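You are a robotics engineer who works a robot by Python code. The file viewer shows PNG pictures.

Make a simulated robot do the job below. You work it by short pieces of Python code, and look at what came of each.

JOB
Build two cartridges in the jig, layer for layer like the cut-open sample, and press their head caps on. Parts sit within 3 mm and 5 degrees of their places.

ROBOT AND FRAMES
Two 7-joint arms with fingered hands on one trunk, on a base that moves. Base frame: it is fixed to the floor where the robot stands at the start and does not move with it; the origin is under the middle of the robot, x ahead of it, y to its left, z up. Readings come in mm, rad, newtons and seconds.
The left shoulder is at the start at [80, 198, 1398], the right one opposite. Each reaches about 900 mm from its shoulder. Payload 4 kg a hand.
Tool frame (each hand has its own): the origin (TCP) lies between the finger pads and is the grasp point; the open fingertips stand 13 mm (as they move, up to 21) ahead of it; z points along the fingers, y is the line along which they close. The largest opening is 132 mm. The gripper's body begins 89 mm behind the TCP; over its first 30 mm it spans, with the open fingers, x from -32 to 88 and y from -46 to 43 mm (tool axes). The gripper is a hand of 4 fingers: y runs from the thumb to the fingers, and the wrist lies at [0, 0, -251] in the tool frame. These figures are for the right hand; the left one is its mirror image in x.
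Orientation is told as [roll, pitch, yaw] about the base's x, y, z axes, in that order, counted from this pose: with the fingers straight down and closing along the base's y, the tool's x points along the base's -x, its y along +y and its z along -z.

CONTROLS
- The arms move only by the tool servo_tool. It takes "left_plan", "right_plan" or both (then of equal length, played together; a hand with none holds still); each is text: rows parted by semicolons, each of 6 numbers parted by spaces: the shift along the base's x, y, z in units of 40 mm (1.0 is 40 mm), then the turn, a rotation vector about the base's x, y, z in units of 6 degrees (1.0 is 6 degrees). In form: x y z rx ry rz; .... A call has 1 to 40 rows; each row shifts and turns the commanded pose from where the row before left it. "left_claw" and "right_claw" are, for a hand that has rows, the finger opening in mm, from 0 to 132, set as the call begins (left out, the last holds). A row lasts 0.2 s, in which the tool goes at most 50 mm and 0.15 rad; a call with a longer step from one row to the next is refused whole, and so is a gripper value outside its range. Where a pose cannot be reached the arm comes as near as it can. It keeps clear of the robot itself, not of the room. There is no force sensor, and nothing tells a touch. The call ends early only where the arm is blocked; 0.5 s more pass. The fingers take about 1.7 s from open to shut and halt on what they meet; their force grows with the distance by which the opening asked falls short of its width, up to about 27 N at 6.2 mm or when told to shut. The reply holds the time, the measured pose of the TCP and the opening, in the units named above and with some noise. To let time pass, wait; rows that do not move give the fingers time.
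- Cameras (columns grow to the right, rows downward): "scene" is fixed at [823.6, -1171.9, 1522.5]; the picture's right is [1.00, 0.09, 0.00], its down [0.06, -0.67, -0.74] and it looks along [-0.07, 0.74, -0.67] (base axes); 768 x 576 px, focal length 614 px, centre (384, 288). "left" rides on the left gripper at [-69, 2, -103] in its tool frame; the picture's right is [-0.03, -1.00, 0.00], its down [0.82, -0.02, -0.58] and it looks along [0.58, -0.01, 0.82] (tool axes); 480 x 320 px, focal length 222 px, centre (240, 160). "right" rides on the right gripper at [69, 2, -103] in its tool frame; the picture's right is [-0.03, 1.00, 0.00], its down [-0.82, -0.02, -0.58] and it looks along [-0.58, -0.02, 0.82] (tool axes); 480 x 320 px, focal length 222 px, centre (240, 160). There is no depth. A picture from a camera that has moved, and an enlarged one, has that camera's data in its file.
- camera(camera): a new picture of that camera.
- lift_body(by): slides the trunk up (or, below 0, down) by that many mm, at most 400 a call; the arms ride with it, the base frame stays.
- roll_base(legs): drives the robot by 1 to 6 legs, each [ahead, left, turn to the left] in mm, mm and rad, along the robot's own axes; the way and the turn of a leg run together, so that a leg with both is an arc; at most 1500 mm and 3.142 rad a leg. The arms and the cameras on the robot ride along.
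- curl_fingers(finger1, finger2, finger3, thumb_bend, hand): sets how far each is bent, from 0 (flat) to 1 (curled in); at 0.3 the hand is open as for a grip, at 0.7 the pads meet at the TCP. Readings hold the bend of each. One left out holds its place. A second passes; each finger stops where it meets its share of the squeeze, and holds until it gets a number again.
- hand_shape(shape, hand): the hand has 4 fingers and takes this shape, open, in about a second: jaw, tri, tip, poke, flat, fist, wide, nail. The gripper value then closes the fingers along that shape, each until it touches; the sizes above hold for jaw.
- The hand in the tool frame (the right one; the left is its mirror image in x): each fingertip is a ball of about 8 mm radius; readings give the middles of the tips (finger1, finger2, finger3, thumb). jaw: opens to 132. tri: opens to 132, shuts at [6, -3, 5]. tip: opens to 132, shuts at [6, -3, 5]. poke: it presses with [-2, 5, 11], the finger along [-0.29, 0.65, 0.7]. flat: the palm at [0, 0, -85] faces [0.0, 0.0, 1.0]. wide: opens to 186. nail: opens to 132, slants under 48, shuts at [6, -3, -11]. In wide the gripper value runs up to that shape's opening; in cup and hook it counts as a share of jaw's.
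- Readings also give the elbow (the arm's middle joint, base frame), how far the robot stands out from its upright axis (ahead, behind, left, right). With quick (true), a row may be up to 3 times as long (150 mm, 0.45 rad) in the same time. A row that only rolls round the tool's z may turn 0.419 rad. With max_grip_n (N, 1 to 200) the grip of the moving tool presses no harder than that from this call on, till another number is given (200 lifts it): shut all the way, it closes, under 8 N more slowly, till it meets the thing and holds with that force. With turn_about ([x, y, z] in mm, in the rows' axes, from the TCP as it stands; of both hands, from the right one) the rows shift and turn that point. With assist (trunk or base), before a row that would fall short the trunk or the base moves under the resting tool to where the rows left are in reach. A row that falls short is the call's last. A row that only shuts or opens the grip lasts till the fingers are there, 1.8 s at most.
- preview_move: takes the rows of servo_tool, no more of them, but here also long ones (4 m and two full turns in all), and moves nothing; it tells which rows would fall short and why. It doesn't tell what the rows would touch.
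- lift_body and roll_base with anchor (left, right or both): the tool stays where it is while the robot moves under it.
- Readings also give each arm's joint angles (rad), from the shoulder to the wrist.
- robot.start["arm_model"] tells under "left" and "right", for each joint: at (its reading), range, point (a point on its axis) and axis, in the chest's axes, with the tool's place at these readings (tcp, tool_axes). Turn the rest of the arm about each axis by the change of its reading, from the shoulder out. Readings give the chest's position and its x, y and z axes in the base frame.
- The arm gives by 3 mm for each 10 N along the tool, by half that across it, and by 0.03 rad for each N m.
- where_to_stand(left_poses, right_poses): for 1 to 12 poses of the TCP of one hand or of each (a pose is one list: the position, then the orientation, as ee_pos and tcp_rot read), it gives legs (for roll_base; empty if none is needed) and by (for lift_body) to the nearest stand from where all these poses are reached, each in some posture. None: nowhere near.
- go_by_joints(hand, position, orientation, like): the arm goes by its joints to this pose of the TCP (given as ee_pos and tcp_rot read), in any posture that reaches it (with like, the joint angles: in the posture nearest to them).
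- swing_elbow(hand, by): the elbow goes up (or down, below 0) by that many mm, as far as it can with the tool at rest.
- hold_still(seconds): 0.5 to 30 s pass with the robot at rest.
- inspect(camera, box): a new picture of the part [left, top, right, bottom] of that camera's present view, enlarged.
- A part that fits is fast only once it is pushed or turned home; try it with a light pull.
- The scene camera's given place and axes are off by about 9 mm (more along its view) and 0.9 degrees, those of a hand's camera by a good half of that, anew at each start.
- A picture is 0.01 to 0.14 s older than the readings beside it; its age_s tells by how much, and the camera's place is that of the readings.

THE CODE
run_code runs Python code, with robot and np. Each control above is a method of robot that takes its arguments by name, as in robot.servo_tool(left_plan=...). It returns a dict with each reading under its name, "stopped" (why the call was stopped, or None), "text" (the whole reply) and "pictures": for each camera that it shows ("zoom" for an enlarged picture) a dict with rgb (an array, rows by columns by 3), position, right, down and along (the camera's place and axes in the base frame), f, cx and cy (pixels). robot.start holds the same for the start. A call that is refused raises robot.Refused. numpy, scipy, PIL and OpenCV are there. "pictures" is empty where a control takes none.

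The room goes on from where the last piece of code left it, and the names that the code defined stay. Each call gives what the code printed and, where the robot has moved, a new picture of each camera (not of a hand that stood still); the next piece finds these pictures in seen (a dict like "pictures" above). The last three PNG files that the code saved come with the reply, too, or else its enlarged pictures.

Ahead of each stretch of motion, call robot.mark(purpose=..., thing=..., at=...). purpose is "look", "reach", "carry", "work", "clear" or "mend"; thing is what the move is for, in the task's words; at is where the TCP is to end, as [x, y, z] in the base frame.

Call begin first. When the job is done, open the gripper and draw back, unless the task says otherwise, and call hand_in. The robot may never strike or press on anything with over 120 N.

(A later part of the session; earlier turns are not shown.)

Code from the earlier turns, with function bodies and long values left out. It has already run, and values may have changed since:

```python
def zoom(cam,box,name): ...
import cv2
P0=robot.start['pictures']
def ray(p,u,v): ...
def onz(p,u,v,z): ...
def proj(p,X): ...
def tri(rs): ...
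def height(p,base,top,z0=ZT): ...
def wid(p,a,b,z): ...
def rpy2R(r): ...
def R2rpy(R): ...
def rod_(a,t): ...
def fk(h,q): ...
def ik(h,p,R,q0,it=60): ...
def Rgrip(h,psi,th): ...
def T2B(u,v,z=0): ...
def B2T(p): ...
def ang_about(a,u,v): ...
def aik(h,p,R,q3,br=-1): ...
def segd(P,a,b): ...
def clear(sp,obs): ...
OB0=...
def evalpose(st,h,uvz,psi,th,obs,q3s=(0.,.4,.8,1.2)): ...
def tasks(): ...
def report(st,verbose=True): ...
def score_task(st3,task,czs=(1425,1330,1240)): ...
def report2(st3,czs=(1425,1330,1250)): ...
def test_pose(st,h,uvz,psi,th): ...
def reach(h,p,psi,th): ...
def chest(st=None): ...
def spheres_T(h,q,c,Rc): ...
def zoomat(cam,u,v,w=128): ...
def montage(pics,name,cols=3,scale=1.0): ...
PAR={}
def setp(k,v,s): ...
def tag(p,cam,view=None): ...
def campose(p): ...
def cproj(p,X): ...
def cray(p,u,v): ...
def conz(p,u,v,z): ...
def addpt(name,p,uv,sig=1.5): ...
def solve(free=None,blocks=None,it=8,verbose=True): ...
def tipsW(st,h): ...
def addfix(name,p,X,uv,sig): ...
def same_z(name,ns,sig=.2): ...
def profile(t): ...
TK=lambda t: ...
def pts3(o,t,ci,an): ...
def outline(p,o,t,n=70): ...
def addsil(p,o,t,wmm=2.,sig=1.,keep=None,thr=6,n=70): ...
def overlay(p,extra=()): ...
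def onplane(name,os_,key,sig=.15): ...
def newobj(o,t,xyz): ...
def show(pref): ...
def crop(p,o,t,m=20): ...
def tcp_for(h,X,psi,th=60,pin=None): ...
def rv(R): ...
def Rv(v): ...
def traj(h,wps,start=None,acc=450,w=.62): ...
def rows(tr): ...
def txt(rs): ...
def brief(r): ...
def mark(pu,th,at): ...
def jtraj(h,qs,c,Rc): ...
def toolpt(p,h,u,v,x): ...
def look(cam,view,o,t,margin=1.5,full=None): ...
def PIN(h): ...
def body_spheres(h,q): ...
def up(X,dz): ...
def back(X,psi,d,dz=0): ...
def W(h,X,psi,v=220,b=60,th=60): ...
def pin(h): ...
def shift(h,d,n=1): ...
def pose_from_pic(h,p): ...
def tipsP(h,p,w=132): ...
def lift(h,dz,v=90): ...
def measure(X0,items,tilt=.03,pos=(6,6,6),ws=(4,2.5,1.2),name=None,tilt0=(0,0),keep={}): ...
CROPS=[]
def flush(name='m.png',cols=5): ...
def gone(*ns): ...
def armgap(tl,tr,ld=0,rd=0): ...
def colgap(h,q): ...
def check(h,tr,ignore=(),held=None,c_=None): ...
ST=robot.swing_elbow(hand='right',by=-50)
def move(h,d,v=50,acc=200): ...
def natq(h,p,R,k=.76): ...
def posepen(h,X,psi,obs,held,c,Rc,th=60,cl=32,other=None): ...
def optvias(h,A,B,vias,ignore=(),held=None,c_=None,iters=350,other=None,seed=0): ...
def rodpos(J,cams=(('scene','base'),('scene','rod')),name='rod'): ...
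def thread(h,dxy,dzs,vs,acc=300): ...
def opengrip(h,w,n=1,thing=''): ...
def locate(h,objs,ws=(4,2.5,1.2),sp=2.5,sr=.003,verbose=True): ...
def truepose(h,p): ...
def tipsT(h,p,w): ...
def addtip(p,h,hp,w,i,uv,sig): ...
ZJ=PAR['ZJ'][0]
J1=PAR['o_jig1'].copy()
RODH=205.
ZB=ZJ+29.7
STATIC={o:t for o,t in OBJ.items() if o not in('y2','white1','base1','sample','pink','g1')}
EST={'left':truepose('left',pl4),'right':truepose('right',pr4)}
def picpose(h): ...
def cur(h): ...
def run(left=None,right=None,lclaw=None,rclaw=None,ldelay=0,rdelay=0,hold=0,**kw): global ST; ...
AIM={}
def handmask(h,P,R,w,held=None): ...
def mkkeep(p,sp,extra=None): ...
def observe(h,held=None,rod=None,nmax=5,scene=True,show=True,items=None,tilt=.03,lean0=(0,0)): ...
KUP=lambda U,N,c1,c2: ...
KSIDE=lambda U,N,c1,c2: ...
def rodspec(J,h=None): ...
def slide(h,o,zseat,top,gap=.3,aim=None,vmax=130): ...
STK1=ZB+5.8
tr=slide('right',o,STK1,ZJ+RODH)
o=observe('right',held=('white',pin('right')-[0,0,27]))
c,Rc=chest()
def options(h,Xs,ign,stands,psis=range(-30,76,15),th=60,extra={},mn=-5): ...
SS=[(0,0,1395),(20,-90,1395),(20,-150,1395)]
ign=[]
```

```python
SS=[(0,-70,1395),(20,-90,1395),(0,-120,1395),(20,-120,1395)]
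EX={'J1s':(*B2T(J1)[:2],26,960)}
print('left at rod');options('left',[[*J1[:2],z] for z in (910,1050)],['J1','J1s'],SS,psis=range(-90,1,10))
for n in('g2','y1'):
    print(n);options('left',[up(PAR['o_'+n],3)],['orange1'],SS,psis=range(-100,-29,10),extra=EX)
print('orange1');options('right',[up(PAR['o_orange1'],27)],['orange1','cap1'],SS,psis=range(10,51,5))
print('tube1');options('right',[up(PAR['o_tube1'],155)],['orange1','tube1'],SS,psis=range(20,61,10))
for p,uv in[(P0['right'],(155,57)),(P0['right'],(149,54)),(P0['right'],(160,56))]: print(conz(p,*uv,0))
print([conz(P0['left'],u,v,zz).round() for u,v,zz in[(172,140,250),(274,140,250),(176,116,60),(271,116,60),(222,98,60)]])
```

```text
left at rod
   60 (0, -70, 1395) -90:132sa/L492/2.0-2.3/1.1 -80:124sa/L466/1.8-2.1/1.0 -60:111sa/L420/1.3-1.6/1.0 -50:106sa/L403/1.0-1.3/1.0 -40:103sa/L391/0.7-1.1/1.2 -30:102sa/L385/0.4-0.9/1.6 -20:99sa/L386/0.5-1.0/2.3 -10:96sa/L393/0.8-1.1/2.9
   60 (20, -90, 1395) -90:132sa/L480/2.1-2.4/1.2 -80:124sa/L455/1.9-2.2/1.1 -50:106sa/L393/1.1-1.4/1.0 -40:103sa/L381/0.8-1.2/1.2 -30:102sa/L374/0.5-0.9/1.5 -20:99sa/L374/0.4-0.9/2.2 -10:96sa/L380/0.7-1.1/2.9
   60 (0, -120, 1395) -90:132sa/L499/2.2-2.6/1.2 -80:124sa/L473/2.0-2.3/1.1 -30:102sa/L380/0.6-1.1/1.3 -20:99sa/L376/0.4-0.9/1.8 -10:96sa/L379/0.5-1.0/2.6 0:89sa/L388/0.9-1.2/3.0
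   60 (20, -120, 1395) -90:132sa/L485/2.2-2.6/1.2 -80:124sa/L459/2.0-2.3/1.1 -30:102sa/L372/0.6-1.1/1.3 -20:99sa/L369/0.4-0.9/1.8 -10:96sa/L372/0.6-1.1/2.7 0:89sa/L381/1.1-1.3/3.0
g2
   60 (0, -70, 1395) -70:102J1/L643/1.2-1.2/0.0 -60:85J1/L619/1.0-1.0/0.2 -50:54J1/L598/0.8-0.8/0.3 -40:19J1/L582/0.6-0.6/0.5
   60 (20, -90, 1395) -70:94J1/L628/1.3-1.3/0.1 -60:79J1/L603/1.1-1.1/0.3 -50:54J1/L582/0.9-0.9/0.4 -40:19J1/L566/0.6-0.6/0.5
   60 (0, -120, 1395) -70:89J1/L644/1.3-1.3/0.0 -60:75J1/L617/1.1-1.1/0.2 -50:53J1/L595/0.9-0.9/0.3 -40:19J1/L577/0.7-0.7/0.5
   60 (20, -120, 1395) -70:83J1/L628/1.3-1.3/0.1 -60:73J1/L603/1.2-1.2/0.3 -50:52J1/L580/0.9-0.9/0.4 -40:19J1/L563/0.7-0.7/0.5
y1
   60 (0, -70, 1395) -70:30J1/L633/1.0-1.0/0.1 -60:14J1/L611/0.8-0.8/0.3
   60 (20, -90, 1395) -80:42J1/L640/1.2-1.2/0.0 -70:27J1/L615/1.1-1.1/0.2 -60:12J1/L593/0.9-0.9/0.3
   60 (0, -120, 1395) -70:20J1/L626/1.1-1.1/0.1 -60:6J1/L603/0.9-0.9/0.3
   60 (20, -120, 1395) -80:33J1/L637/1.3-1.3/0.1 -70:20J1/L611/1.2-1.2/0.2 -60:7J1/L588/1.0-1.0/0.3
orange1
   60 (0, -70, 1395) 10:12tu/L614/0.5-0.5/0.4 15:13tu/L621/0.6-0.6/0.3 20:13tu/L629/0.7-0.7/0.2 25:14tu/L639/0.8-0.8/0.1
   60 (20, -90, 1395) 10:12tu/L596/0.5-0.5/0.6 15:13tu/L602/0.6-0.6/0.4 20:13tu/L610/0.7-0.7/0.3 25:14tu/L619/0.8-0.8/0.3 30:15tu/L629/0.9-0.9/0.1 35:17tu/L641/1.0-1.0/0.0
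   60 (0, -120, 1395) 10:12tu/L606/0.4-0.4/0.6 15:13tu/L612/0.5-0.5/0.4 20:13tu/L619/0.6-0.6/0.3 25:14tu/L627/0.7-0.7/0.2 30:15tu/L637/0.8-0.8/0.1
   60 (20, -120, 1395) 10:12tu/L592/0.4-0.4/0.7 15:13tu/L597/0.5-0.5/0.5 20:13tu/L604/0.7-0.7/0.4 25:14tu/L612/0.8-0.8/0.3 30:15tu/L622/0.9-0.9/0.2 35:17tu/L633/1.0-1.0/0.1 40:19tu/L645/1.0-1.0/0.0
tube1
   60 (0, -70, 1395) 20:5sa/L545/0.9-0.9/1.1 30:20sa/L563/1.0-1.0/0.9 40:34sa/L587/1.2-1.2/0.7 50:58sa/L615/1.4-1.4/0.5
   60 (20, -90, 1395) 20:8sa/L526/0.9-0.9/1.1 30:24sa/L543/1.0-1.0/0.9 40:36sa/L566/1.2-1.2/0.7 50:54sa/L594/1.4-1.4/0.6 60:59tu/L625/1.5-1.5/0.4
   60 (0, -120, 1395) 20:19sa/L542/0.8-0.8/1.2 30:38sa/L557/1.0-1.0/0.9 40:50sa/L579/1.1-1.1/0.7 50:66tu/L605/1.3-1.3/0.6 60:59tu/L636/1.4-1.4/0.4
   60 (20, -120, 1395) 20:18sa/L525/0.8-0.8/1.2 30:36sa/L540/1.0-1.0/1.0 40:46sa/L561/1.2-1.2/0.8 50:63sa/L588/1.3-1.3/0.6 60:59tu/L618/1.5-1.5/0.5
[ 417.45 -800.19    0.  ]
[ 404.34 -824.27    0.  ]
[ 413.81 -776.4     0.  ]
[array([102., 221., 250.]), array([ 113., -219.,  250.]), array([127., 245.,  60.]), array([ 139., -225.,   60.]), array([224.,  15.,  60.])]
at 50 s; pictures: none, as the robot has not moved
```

```python
STK1+=40;OB0['J1s']=(*B2T(J1)[:2],27,STK1)
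p0=pin('right')
tr=traj('right',[W('right',back(p0,25,5,150),25,200,50),W('right',(610,-395,1122),22,200)])
check('right',tr,ignore=('J1s',));armgap([cur('left')],tr)
d=np.array([20,-90,0.])
for h,t in(('right',tr[-1]),('left',cur('left'))):
    q=natq(h,Rc.T@(t[0]-c),Rc.T@t[1]);print(h,[int(clear(spheres_T(h,q,c+d*s,Rc),OB0)[0]) for s in np.linspace(0,1,6)])
opengrip('right',68,thing='white block')
mark('clear','white block',tr[-1][0]);run(right=tr)
XW=measure([*J1[:2],STK1-40],[('scene','white')],pos=(1,1,3),name='white on rod');CROPS.append(cv2.resize(zoomat('scene',282,250)['rgb'],(400,300)));flush()
```

```text
right 9 rows; least clearance 24 J1 at 0 held (999, None)
   every row is in reach
   col 70 70 70 70 71 70 68 64 62 61 
   q2 -1.1 -1.1 -1.1 -1.1 -1.0 -1.0 | q5 0.3 0.2 0.3 0.3 0.4 0.4 | q6 -0.3 -0.5 -0.7 -1.0 -1.2 -1.2
arm gap (57, 7)
right [81, 78, 68, 61, 56, 55]
left [103, 95, 90, 86, 83, 83]
t 51.4 stopped None chest [146.4, -340.7, 1393.1]
   right w 66.8 q [-0.39 -0.83  0.57  1.72  0.2  -0.47  1.6 ] read-aim [-0.08 -0.37 -0.31]
t 53.6 stopped None chest [146.6, -340.7, 1393.1]
   right w 67.5 q [-0.32 -0.98  1.09  2.01  0.41 -1.27  1.87] read-aim [-1.2  -0.09 -0.38]
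white on rod [ 573.85 -382.08  867.88] lean deg [ 0.24 -0.72] sd [0.33 0.87 0.7 ] [0.6  1.05] res [0.06]
at 54 s; pictures: scene, right, m.png
```

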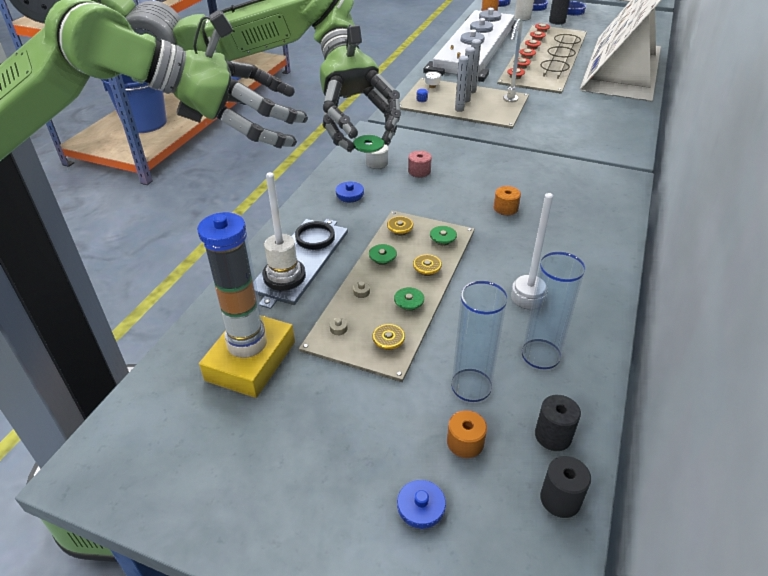

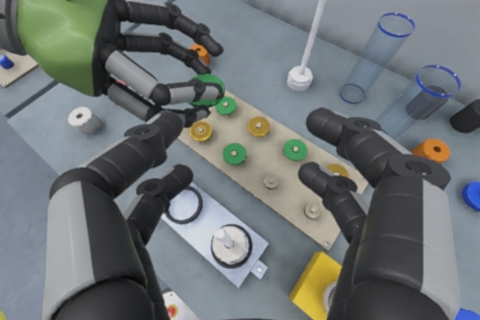

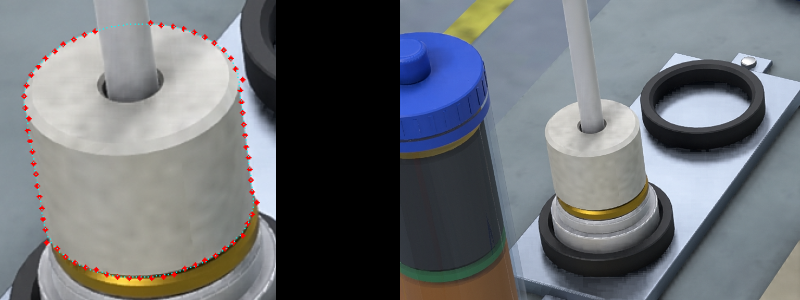

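```python
def after_body(r):
    global ST,c,Rc
    ST=r;c,Rc=chest();print('robot',ST['robot x, y, heading'],'chest',c,ST['stopped'])
    for h in EST:
        p,R=picpose(h);EST[h]=(.6*p+.4*np.array(ST[h+'_ee_pos']),R);AIM.pop(h,None)
mark('reach','orange block',cur('right')[0]+d)
after_body(robot.roll_base(legs=[[19,-90,0]]))
observe('right',show=False);o=observe('left',held=('disc',pin('left')-[0,0,3.1]),show=False)
print(pin('right'),pin('left'))
GO=up(PAR['o_orange1'],27);PSO=25
tr=traj('right',[W('right',(725,-545,1122),20,220,70),W('right',(835,-690,1040),22,230,70),W('right',back(GO,PSO,22,70),PSO,230,30),W('right',back(GO,PSO,5,20),PSO,120)])
check('right',tr,ignore=('orange1',))
HD=up(J1,RODH+6+3.1)
tl=traj('left',[W('left',HD+[45,5,10],-42,180,30),W('left',HD,-40,90)])
check('left',tl,ignore=('J1',));armgap(tl,tr,ld=4)
```

```text
robot [165.9, -428.9, 0.015] chest [ 167.3 -437.  1393.4] None
right true-given [ 0.24  1.07 -0.43] true-aim [0. 0. 0.] sd [0.24 0.29 0.16] ['tube1/tubet:0.2', 'tube2/tubet:0.1', 'black1/black:0.1', 'g3/disc:0.1', 'g2/disc:0.1']
left true-given [ 0.65  0.08 -1.09] true-aim [0. 0. 0.] sd [0.19 0.26 0.11] ['g3/disc:0.1', 'tube2/tubet:0.1', 'black2/black:0.1', 'tube1/tubeb:0.1', 'orange/orange:0.1', 'h22/disc:0.0', 'h22/disc:0.0']
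   held [ 737.27 -391.04 1046.86] lean [-0.    0.05] sd [0.15 0.16 0.13]
   pin-held [-0.51  1.07  3.28]
[ 629.61 -482.64 1119.52] [ 736.76 -389.97 1050.14]
right 14 rows; least clearance 18 tube1 at 14 held (999, None)
   every row is in reach
   col 66 63 51 35 18 9 31 53 75 95 110 127 138 150 155 
   q2 -1.0 -1.1 -0.7 -0.5 -0.2 -0.0 0.1 0.3 0.3 | q5 0.4 0.5 0.7 0.9 1.0 1.1 1.2 1.3 1.3 | q6 -1.2 -1.2 -1.3 -1.3 -1.3 -1.1 -1.0 -0.9 -0.9
left 8 rows; least clearance 104 sample at 8 held (999, None)
   every row is in reach
   col 76 68 45 13 12 18 23 26 28 
   q2 -0.2 -0.4 -0.9 -1.1 -1.1 -1.1 | q5 1.5 1.4 1.2 1.0 1.0 1.0 | q6 -1.8 -1.7 -1.4 -1.2 -1.2 -1.2
arm gap (57, 1)
at 56 s; pictures: scene, right, left, 1135_zoom.png, 1136_zoom.png, 1137_zoom.png
```

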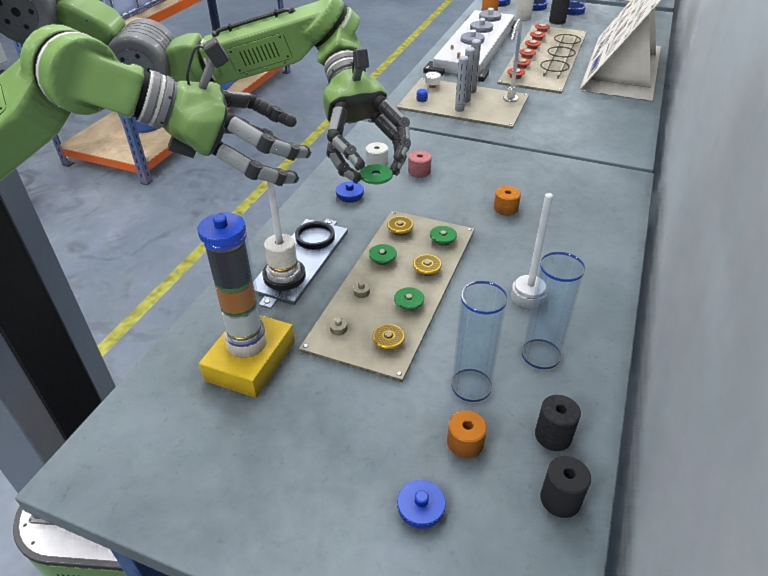

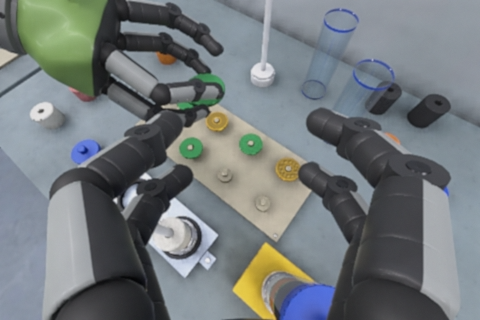

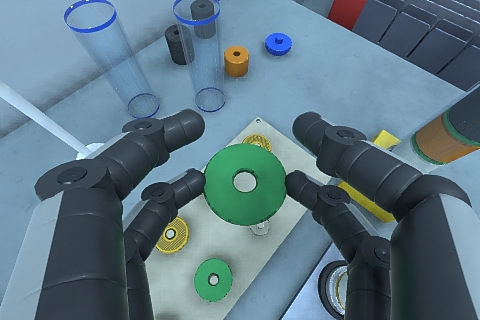

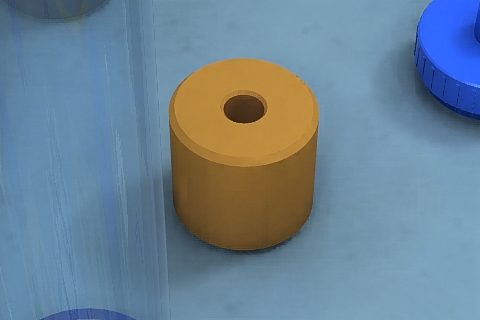

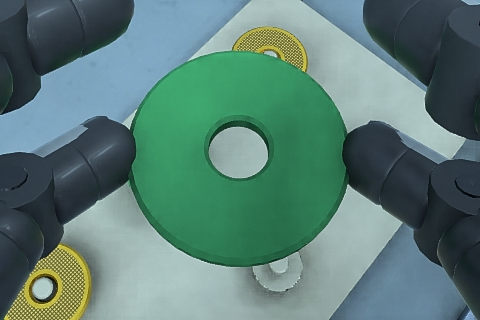

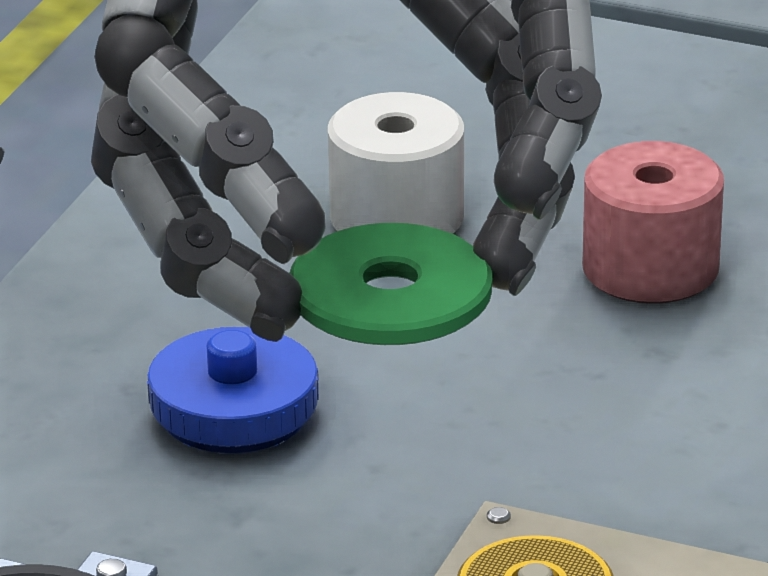

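```python
FT={}
def setfoot(h,o): P,R=cur(h);FT[h]=R.T@(o['held'][:3]-P)
def foot(h): P,R=cur(h);return P+R@FT[h]
def WF(h,X,psi,v=220,b=60,th=60): return (*tcp_for(h,X,psi,th,FT[h]),v,b)
setfoot('left',o)
HD=up(J1,RODH+6)
tl=traj('left',[WF('left',HD+[55,0,10],-38,180,30),WF('left',HD,-36,90)])
tr=traj('right',[W('right',(735,-545,1122),18,220,70),W('right',(835,-690,1040),22,230,70),W('right',back(GO,PSO,22,70),PSO,230,30),W('right',back(GO,PSO,5,20),PSO,120)])
check('left',tl,ignore=('J1',));check('right',tr,ignore=('orange1',))
mark('reach','orange block (right hand); green disc to the rod (left hand)',tr[-1][0])
run(left=tl,right=tr,ldelay=4)
o=observe('left',held=('disc',foot('left')),rod=rodspec(J1));print('held - rod tip',o['held'][:3]-up(o['rod'],RODH))
observe('right',show=False);print('pin-orange',pin('right')-GO)
flush()
```

```text
left 9 rows; least clearance 104 sample at 9 held (999, None)
   every row is in reach
   col 76 69 49 20 15 24 31 35 38 40 
   q2 -0.2 -0.3 -0.8 -1.0 -1.1 -1.1 | q5 1.5 1.4 1.2 0.9 0.9 0.8 | q6 -1.8 -1.7 -1.4 -1.2 -1.1 -1.1
right 14 rows; least clearance 18 tube1 at 14 held (999, None)
   every row is in reach
   col 66 63 53 39 24 11 30 52 74 95 109 126 138 150 155 
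   q2 -1.0 -1.0 -0.7 -0.5 -0.2 -0.0 0.1 0.3 0.3 | q5 0.4 0.4 0.6 0.8 1.0 1.1 1.2 1.3 1.3 | q6 -1.2 -1.2 -1.3 -1.3 -1.3 -1.1 -1.0 -0.9 -0.9
t 59.4 stopped None chest [168.1, -433.1, 1391.1]
   left w 42.8 q [-0.16 -1.18  1.01  1.97  0.82 -1.03  1.22] read-aim [-0.27  0.21 -0.03]
   right w 67.6 q [ 0.35  0.27  0.35  0.74  1.28 -0.91  0.47] read-aim [-0.48 -3.39  0.64]
left true-given [-0.01 -0.51 -0.75] true-aim [ 0.03 -0.24 -0.01] sd [0.31 0.27 0.2 ] ['y1/disc:0.1', 'base2/base:0.1', 'tube1/tubeb:0.0', 'tube2/tubeb:0.0', 'g4/disc:0.1', 'h23/disc:0.1', 'h23/disc:0.1', 'r23/rod:0.1', 'r23/base:0.2']
   held [ 574.52 -382.67 1042.51] lean [-0.25 -0.24] sd [0.15 0.25 0.17]
   rod [ 574.4  -382.32  831.82] lean [0. 0.] sd [0.24 0.72 0.1 ]
   pin-held [-1.43  1.35  3.6 ]
held - rod tip [ 0.13 -0.36  5.69]
right true-given [-0.63 -0.16  0.06] true-aim [-0.59 -3.41  1.12] sd [0.16 0.22 0.16] ['orange/orange:0.1', 'black2/black:0.1', 'black1/black:0.1', 'tube2/tubeb:0.1', 'base2/base:0.3']
pin-orange [-5.07 -5.51 21.1 ]
at 59 s; pictures: scene, right, left, m.png
```

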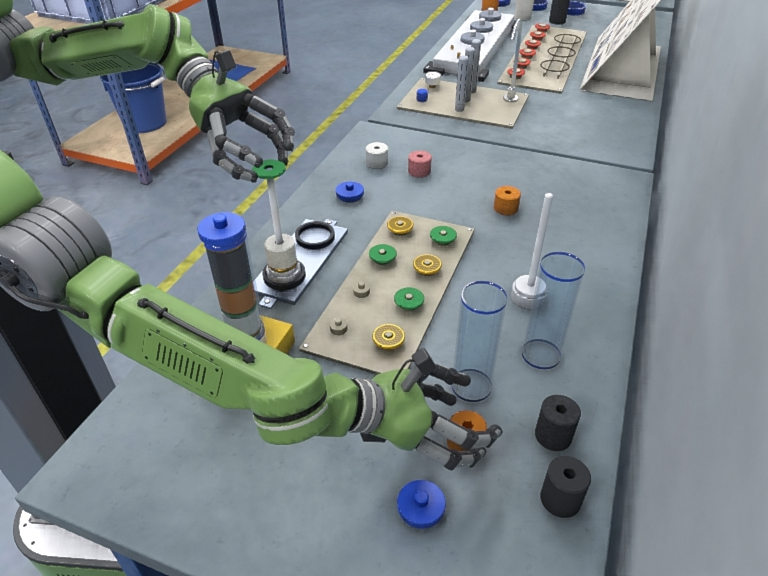

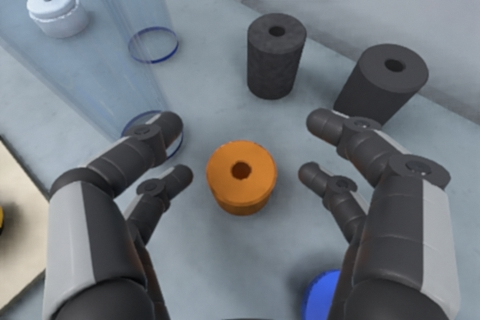

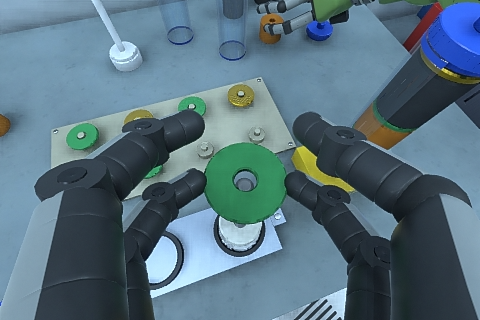

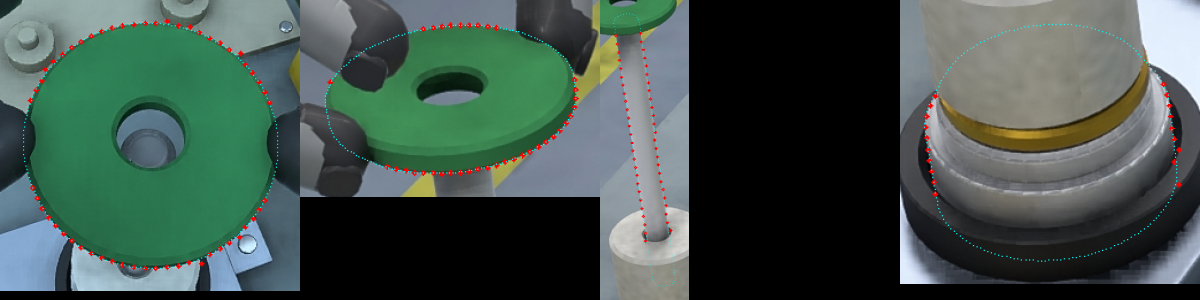

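```python
setfoot('left',o)
tl=slide('left',o,STK1,ZJ+RODH)
def fwd(psi,d): return np.array([np.cos(np.radians(psi)),np.sin(np.radians(psi)),0])*d
tr=traj('right',[W('right',GO+fwd(PSO,.7),PSO,50)],acc=200)
mark('carry','green disc, down the rod (right hand reaches the orange block)',tl[-1][0]);run(left=tl,right=tr)
o=observe('left',held=('disc',foot('left')));print('held - seat',o['held'][:3]-[*J1[:2],STK1])
observe('right',show=False);print('pin-orange',pin('right')-GO)
CROPS.append(cv2.resize(zoomat('scene',282,240)['rgb'],(400,300)));flush()
```

```text
t 61.7 stopped None chest [167.7, -431.6, 1387.8]
   left w 43.6 q [-0.15 -0.94  0.68  1.75  0.94 -0.73  0.86] read-aim [-1.04  0.32  0.77]
   right w 67.6 q [ 0.34  0.34  0.31  0.63  1.34 -0.84  0.35] read-aim [ 0.44  0.01 -0.67]
left true-given [ 0.1  -0.8  -0.98] true-aim [-0.54 -0.15  0.49] sd [0.21 0.25 0.18] ['g3/disc:0.1', 'y3/disc:0.1', 'g2/disc:0.1', 'y1/disc:0.1', 'jig1/ring:0.0', 'h25/disc:0.1', 'h25/disc:0.1']
   held [ 573.7  -382.3   908.37] lean [-0.44 -0.46] sd [0.13 0.16 0.19]
   pin-held [-1.27  1.17  3.35]
held - seat [-0.34 -0.43  1.05]
right true-given [-0.53  0.54  0.91] true-aim [0.28 0.24 0.25] sd [0.15 0.2  0.15] ['orange/orange:0.1', 'black1/black:0.1', 'black2/black:0.1', 'tube2/tubeb:0.1']
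pin-orange [0.95 0.55 0.24]
at 62 s; pictures: scene, right, left, m.png
```

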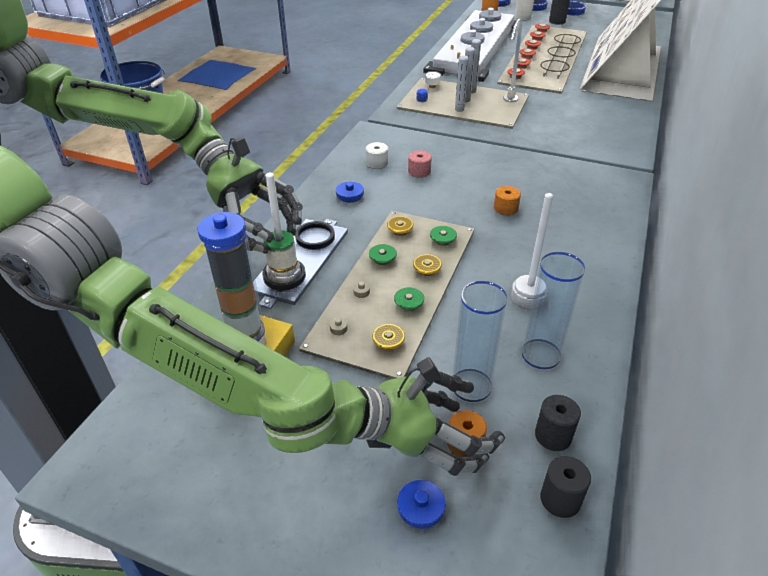

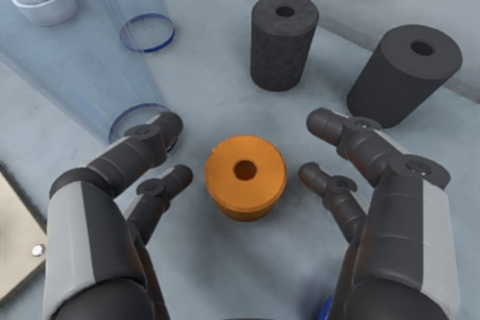

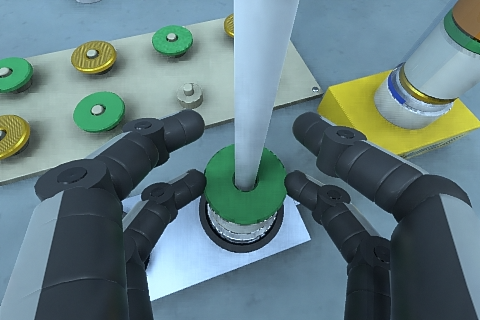

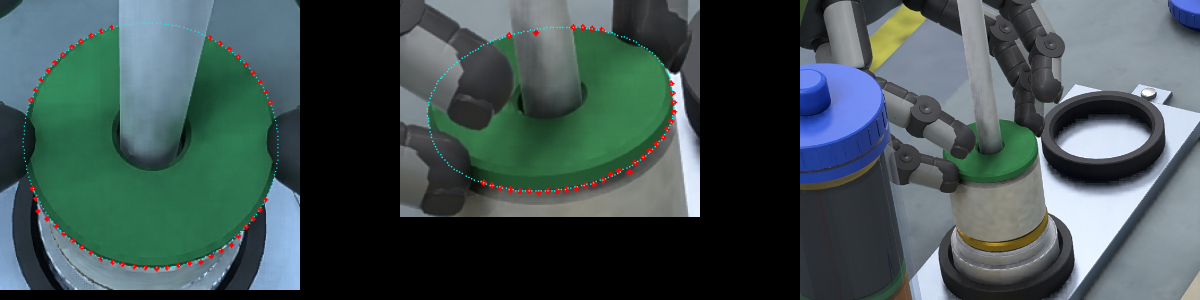

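```python
mark('reach','orange block (left hand lets go of the green disc)',cur('right')[0])
run(left=shift('left',[0,0,0]),right=shift('right',[0,0,0]),lclaw=68,rclaw=43)
STK1=ZB+6+40+6;OB0['J1s']=(*B2T(J1)[:2],27,STK1);gone('orange1');STATIC.pop('orange1')
o=observe('right',held=('orange',PAR['o_orange1']),show=False);setfoot('right',o)
GL=up(PAR['o_g2'],2.8);PS=-60
p0=pin('left')
tl=traj('left',[W('left',up(p0,135),-36,220,40),W('left',(660,-375,1062),-42,220,60),W('left',(770,-400,980),-56,220,60),W('left',back(GL,PS,5,18),PS,200)])
check('left',tl,ignore=('J1s',))
HO=up(J1,RODH+6);PJ=36
p0=pin('right')
tr=traj('right',[W('right',back(p0,PSO,15,60),PSO,150,30),W('right',(830,-690,1060),22,230,70),W('right',(735,-540,1122),20,230,70),WF('right',HO+[40,-25,25],32,220,35),WF('right',HO,PJ,90)])
check('right',tr,held=(25,27),ignore=('J1',))
for rd in(0,3,5): armgap(tl,tr,rd=rd)
```

```text
t 63.6 stopped None chest [167.5, -431.5, 1387.8]
   left w 66.9 q [-0.15 -0.94  0.68  1.75  0.94 -0.73  0.86] read-aim [-0.62  0.54  0.46]
   right w 43.6 q [ 0.34  0.34  0.31  0.63  1.34 -0.84  0.35] read-aim [ 0.1  -0.21 -0.62]
right true-given [-0.48  0.53  0.82] true-aim [-0.05  0.    0.22] sd [0.26 0.19 0.14] ['black1/black:0.1', 'black2/black:0.1', 'tube2/tubeb:0.1', 'tube1/tubeb:0.0', 'h27/orange:0.1', 'h27/orange:0.1']
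   held [ 884.12 -688.17  821.48] lean [-0.43 -0.18] sd [0.21 0.24 0.33]
   pin-held [ 0.33 -0.04 27.57]
left 14 rows; least clearance 20 J1 at 5 held (999, None)
   every row is in reach
   col 45 45 44 44 43 34 25 20 26 50 74 91 107 117 122 
   q2 -1.1 -1.1 -1.1 -1.0 -0.5 -0.2 0.0 0.1 0.1 | q5 1.0 0.9 0.8 1.0 1.2 1.3 1.4 1.4 1.4 | q6 -0.7 -0.7 -1.0 -1.3 -1.4 -1.3 -1.2 -1.1 -1.1
right 18 rows; least clearance 14 tube1 at 0 held (43, 'tube1')
   every row is in reach
   col 168 163 148 134 115 100 85 65 43 22 12 29 45 61 77 88 93 98 100 
   q2 0.3 0.2 0.0 -0.2 -0.4 -0.6 -0.9 -1.1 -1.0 -1.1 -1.1 | q5 1.4 1.3 1.1 1.1 0.9 0.7 0.6 0.4 0.3 0.2 0.2 | q6 -0.8 -0.9 -1.1 -1.3 -1.4 -1.3 -1.2 -1.1 -1.1 -1.0 -1.0
arm gap (54, 18)
arm gap (54, 21)
arm gap (54, 23)
at 64 s; pictures: scene, right, left, 1188_zoom.png, 1189_zoom.png, 1190_zoom.png
```

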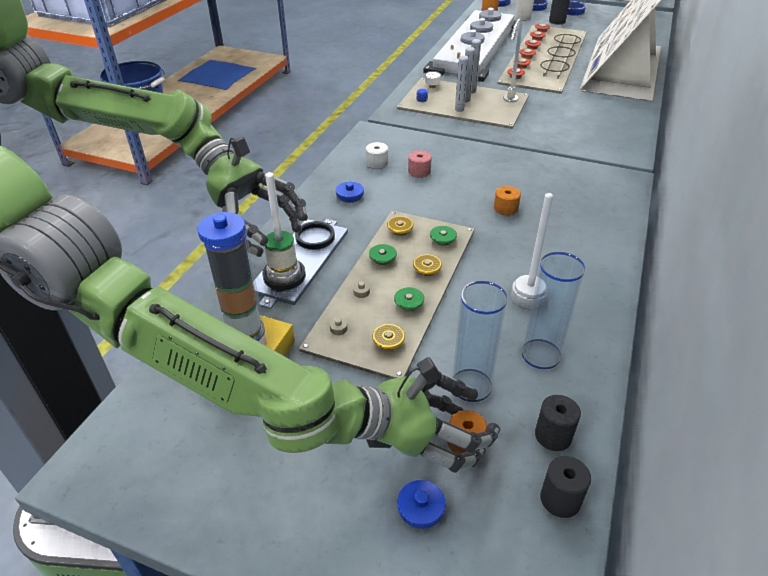

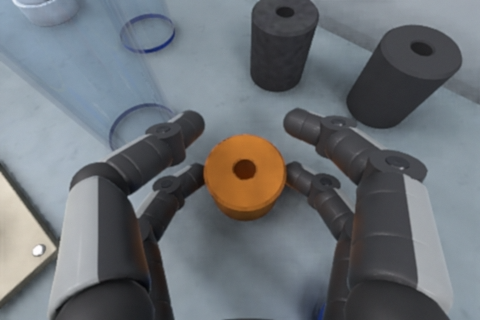

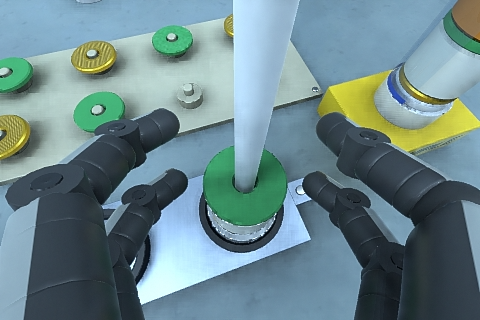

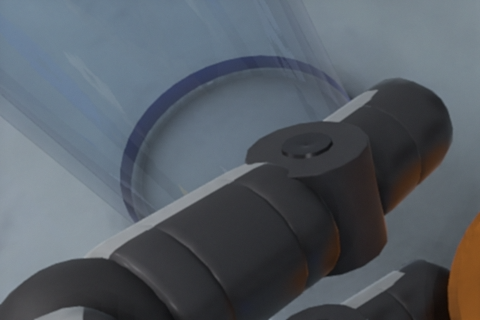

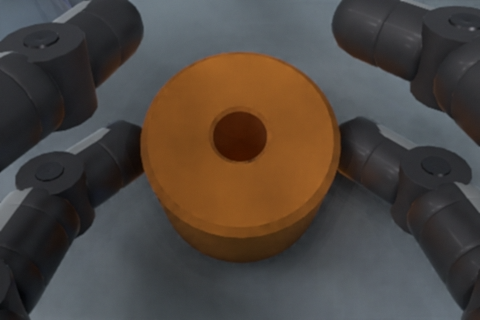

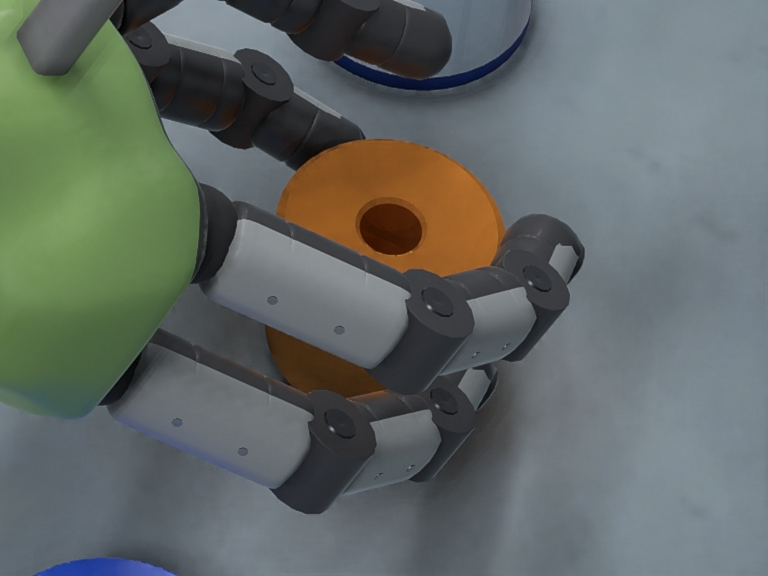

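```python
p0=pin('left')
tl=traj('left',[W('left',up(p0,150),-36,220,35),W('left',(660,-372,1072),-42,220,60),W('left',(770,-400,985),-56,220,60),W('left',back(GL,PS,5,18),PS,200)])
check('left',tl,ignore=('J1s',));armgap(tl,tr,rd=2)
mark('carry','orange block to the rod (right hand); left hand reaches a green disc',tr[-1][0])
run(left=tl,right=tr,rdelay=2)
o=observe('right',held=('orange',foot('right')),rod=rodspec(J1));print('held - rod tip',o['held'][:3]-up(o['rod'],RODH))
observe('left',show=False);print('pin-disc',pin('left')-GL)
flush()
```

```text
left 14 rows; least clearance 26 J1 at 0 held (999, None)
   every row is in reach
   col 45 45 44 44 44 35 24 19 24 49 73 90 106 117 122 
   q2 -1.1 -1.1 -1.1 -1.0 -0.5 -0.2 0.0 0.1 0.1 | q5 1.0 0.9 0.8 1.0 1.2 1.3 1.4 1.4 1.4 | q6 -0.7 -0.8 -1.0 -1.3 -1.4 -1.4 -1.2 -1.1 -1.1
arm gap (54, 20)
t 68.8 stopped None chest [167.2, -432.3, 1393.1]
   left w 67.0 q [-0.04  0.2   0.32  0.86  1.39 -1.17  0.43] read-aim [1.08 0.04 0.95]
   right w 43.6 q [-0.67 -0.95  0.96  1.96  0.23 -1.09  1.93] read-aim [ 0.68  0.66 -0.15]
right true-given [-0.42  1.   -0.06] true-aim [ 0.71  1.25 -0.06] sd [0.29 0.26 0.24] ['tube1/tubeb:0.1', 'tube2/tubeb:0.1', 'jig1/ring:0.1', 'base2/base:0.1', 'orange/orange:0.3', 'h28/orange:0.2', 'h28/orange:0.2', 'r28/rod:0.1', 'r28/base:0.1']
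   held [ 574.52 -380.66 1043.26] lean [-0.9 -0.8] sd [0.22 0.29 0.24]
   rod [ 573.86 -382.27  831.82] lean [-0.01 -0.  ] sd [0.23 0.72 0.1 ]
   pin-held [ 0.57  0.07 27.08]
held - rod tip [0.66 1.62 6.44]
left true-given [-0.47 -0.66 -0.55] true-aim [ 1.08 -0.59  0.93] sd [0.14 0.14 0.14] ['g2/disc:0.1', 'tube2/tubeb:0.1', 'tube1/tubeb:0.1', 'y1/disc:0.1', 'base2/base:0.2']
pin-disc [-1.47  3.7  18.93]
at 69 s; pictures: scene, right, left, m.png
```

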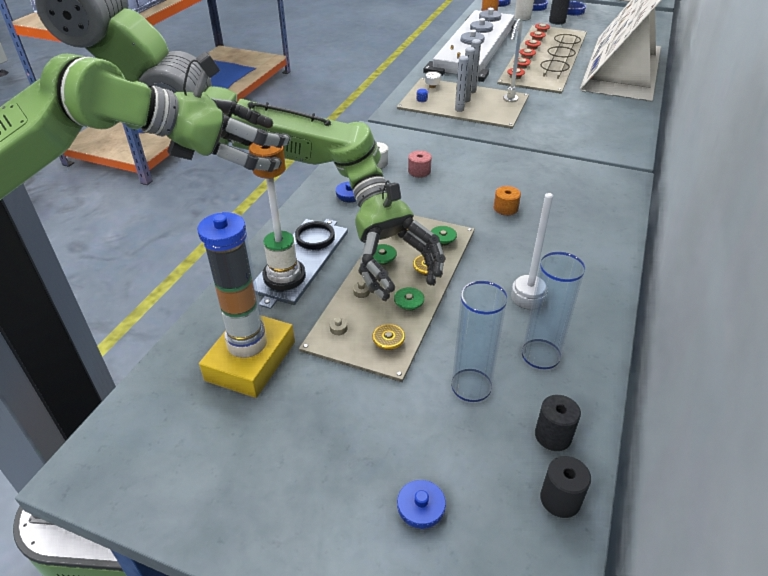

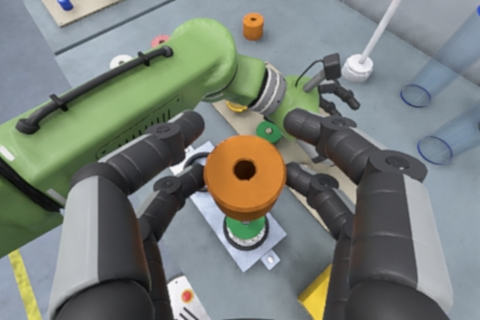

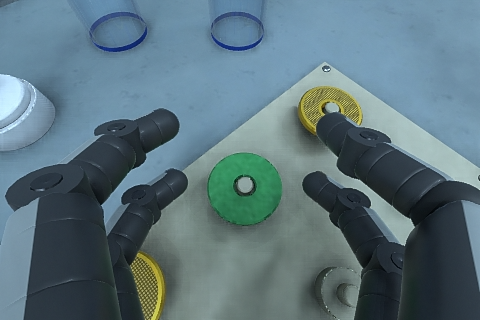

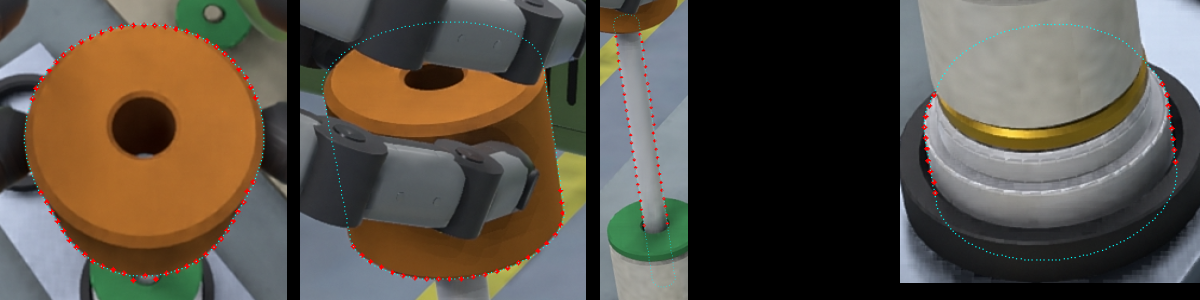

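```python
setfoot('right',o)
tr=slide('right',o,STK1,ZJ+RODH,aim=(o['rod'][:3]+J1)/2)
tl=traj('left',[W('left',GL+fwd(PS,.8),PS,40)],acc=200)
armgap(tl,tr)
mark('carry','orange block, down the rod (left hand reaches the green disc)',tr[-1][0]);run(left=tl,right=tr)
o=observe('right',held=('orange',foot('right')));print('held - seat',o['held'][:3]-[*J1[:2],STK1])
observe('left',show=False);print('pin-disc',pin('left')-GL)
CROPS.append(cv2.resize(zoomat('scene',282,230)['rgb'],(400,300)));flush()
```

```text
arm gap (38, 5)
t 71.3 stopped None chest [167.3, -430.9, 1393.4]
   left w 67.0 q [-0.04  0.26  0.26  0.78  1.43 -1.13  0.33] read-aim [-0.69  0.5  -1.18]
   right w 43.7 q [-0.67 -0.84  0.7   1.75  0.09 -0.67  1.84] read-aim [-1.43 -0.32 -0.05]
right true-given [0.92 0.21 0.93] true-aim [-0.63  0.12  1.09] sd [0.23 0.28 0.12] ['y1/disc:0.0', 'cap2/cap:0.2', 'jig1/ring:0.1', 'g2/disc:0.2', 'g3/disc:0.2', 'h30/orange:0.2', 'h30/orange:0.3']
   held [ 572.6  -382.38  914.2 ] lean [1.14 0.67] sd [0.22 0.27 0.27]
   pin-held [ 1.33  0.49 27.79]
held - seat [-1.44 -0.51  0.68]
left true-given [ 0.64 -0.92 -0.47] true-aim [ 0.03  0.44 -1.06] sd [0.13 0.16 0.14] ['g2/disc:0.0', 'y1/disc:0.1', 'tube2/tubeb:0.1', 'tube1/tubeb:0.1']
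pin-disc [ 0.39 -0.31 -1.07]
at 71 s; pictures: scene, right, left, m.png
```

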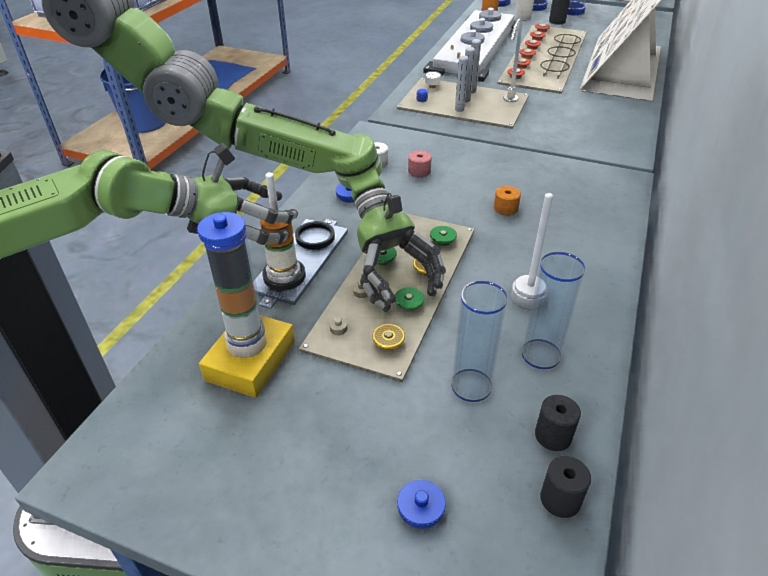

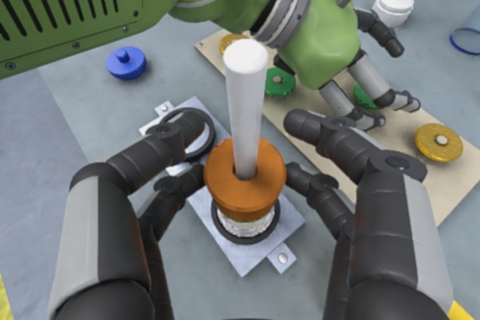

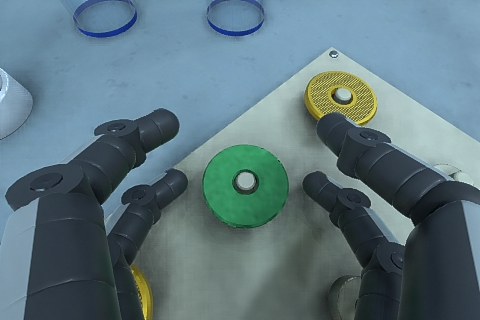

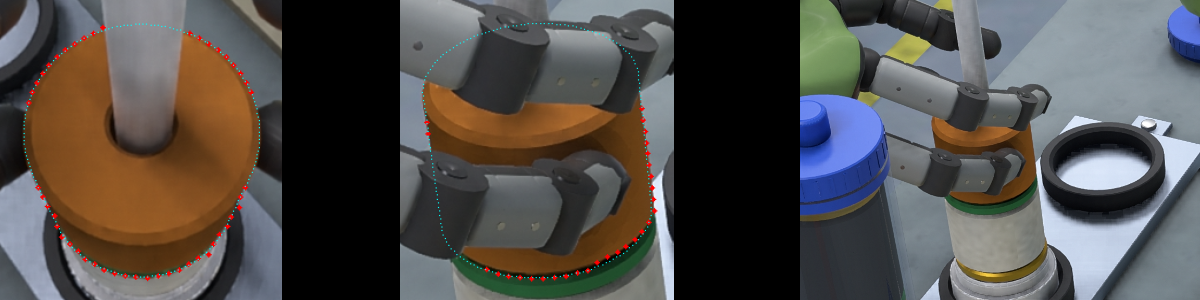

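```python
mark('reach','green disc (right hand lets go of the orange block)',cur('left')[0])
run(left=shift('left',[.2,-.3,.7]),right=shift('right',[0,0,0]),lclaw=43,rclaw=68,max_grip_n=12)
STK1+=40;OB0['J1s']=(*B2T(J1)[:2],27,STK1);STATIC.pop('g2')
o=observe('left',held=('disc',PAR['o_g2']),show=False);setfoot('left',o)
GK=up(PAR['o_black1'],42);PSK=6
print('black1');options('right',[GK],['black1'],[(0,0,1320),(0,0,1300),(0,0,1280)],psis=range(0,21,5))
print('y1');options('left',[up(PAR['o_y1'],3)],[],[(0,0,1300)],psis=range(-100,-69,5),extra={'J1s':(*B2T(J1)[:2],27,960)})
p0=pin('right')
tr=traj('right',[W('right',up(p0,120),PJ,220,35),W('right',(650,-450,1110),28,230,60),W('right',(745,-560,1122),18,230,70),W('right',(850,-715,1060),12,230,70),W('right',(915,-765,1000),PSK,230)])
check('right',tr,ignore=('J1s',))
p0=pin('left')
tl=traj('left',[W('left',up(p0,20),PS,80,12),W('left',(740,-395,1000),-48,220,70),WF('left',HD+[60,0,14],-38,200,30),WF('left',HD,-36,90)])
check('left',tl,ignore=('J1',),held=(25,4))
for ld in(4,6,8): armgap(tl,tr,ld=ld)
```

```text
t 72.6 stopped None chest [167.2, -430.9, 1393.4]
   left w 38.4 q [-0.04  0.26  0.26  0.78  1.43 -1.13  0.33] read-aim [-1.01  0.16 -0.55]
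   right w 67.5 q [-0.67 -0.84  0.7   1.75  0.09 -0.67  1.84] read-aim [-0.8  -0.44 -0.95]
left true-given [ 0.69 -0.92 -0.57] true-aim [-0.23  0.1  -0.5 ] sd [0.25 0.21 0.17] ['y1/disc:0.0', 'tube2/tubeb:0.1', 'tube1/tubeb:0.1', 'h32/disc:0.1', 'h32/disc:0.1']
   held [ 793.22 -433.53  841.58] lean [-0.21 -0.08] sd [0.14 0.14 0.15]
   pin-held [ 0.33 -0.25  1.92]
black1
   60 (0, 0, 1320) 0:11bl/L637/0.4-0.4/0.9 5:15bl/L642/0.4-0.4/0.5
   60 (0, 0, 1300) 0:11bl/L627/0.4-0.4/1.0 5:15bl/L632/0.5-0.5/0.8 10:18bl/L639/0.6-0.6/0.6
   60 (0, 0, 1280) 0:11bl/L618/0.5-0.5/1.2 5:15bl/L623/0.6-0.6/0.9 10:18bl/L630/0.6-0.6/0.7 15:19bl/L638/0.7-0.7/0.6
y1
   60 (0, 0, 1300) -95:34J1/L630/1.7-1.7/0.3 -90:35J1/L614/1.6-1.6/0.4 -85:36J1/L598/1.6-1.6/0.5 -80:29J1/L583/1.5-1.5/0.5 -75:23J1/L569/1.4-1.4/0.6 -70:13J1/L555/1.3-1.3/0.6
right 18 rows; least clearance 26 J1 at 4 held (999, None)
   every row is in reach
   col 100 100 100 100 98 86 72 56 40 25 11 22 41 61 82 106 124 138 143 
   q2 -1.1 -1.1 -1.1 -1.1 -0.9 -0.6 -0.4 -0.2 0.1 0.2 0.2 | q5 0.1 0.1 0.2 0.4 0.6 0.7 0.8 0.9 0.8 0.8 0.8 | q6 -0.5 -0.6 -0.9 -1.1 -1.2 -1.3 -1.3 -1.2 -1.0 -0.9 -0.9
left 12 rows; least clearance 77 J1s at 5 held (77, 'J1s')
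   every row is in reach
   col 137 131 116 89 64 41 26 28 33 37 40 43 45 
   q2 0.2 0.1 -0.2 -0.6 -1.0 -1.1 -1.1 -1.1 | q5 1.5 1.4 1.2 1.1 0.9 0.9 0.8 0.8 | q6 -1.1 -1.1 -1.2 -1.3 -1.2 -1.1 -1.1 -1.1
arm gap (39, 3)
arm gap (39, 3)
arm gap (39, 3)
at 73 s; pictures: scene, right, left, 1239_zoom.png, 1240_zoom.png, 1241_zoom.png
```

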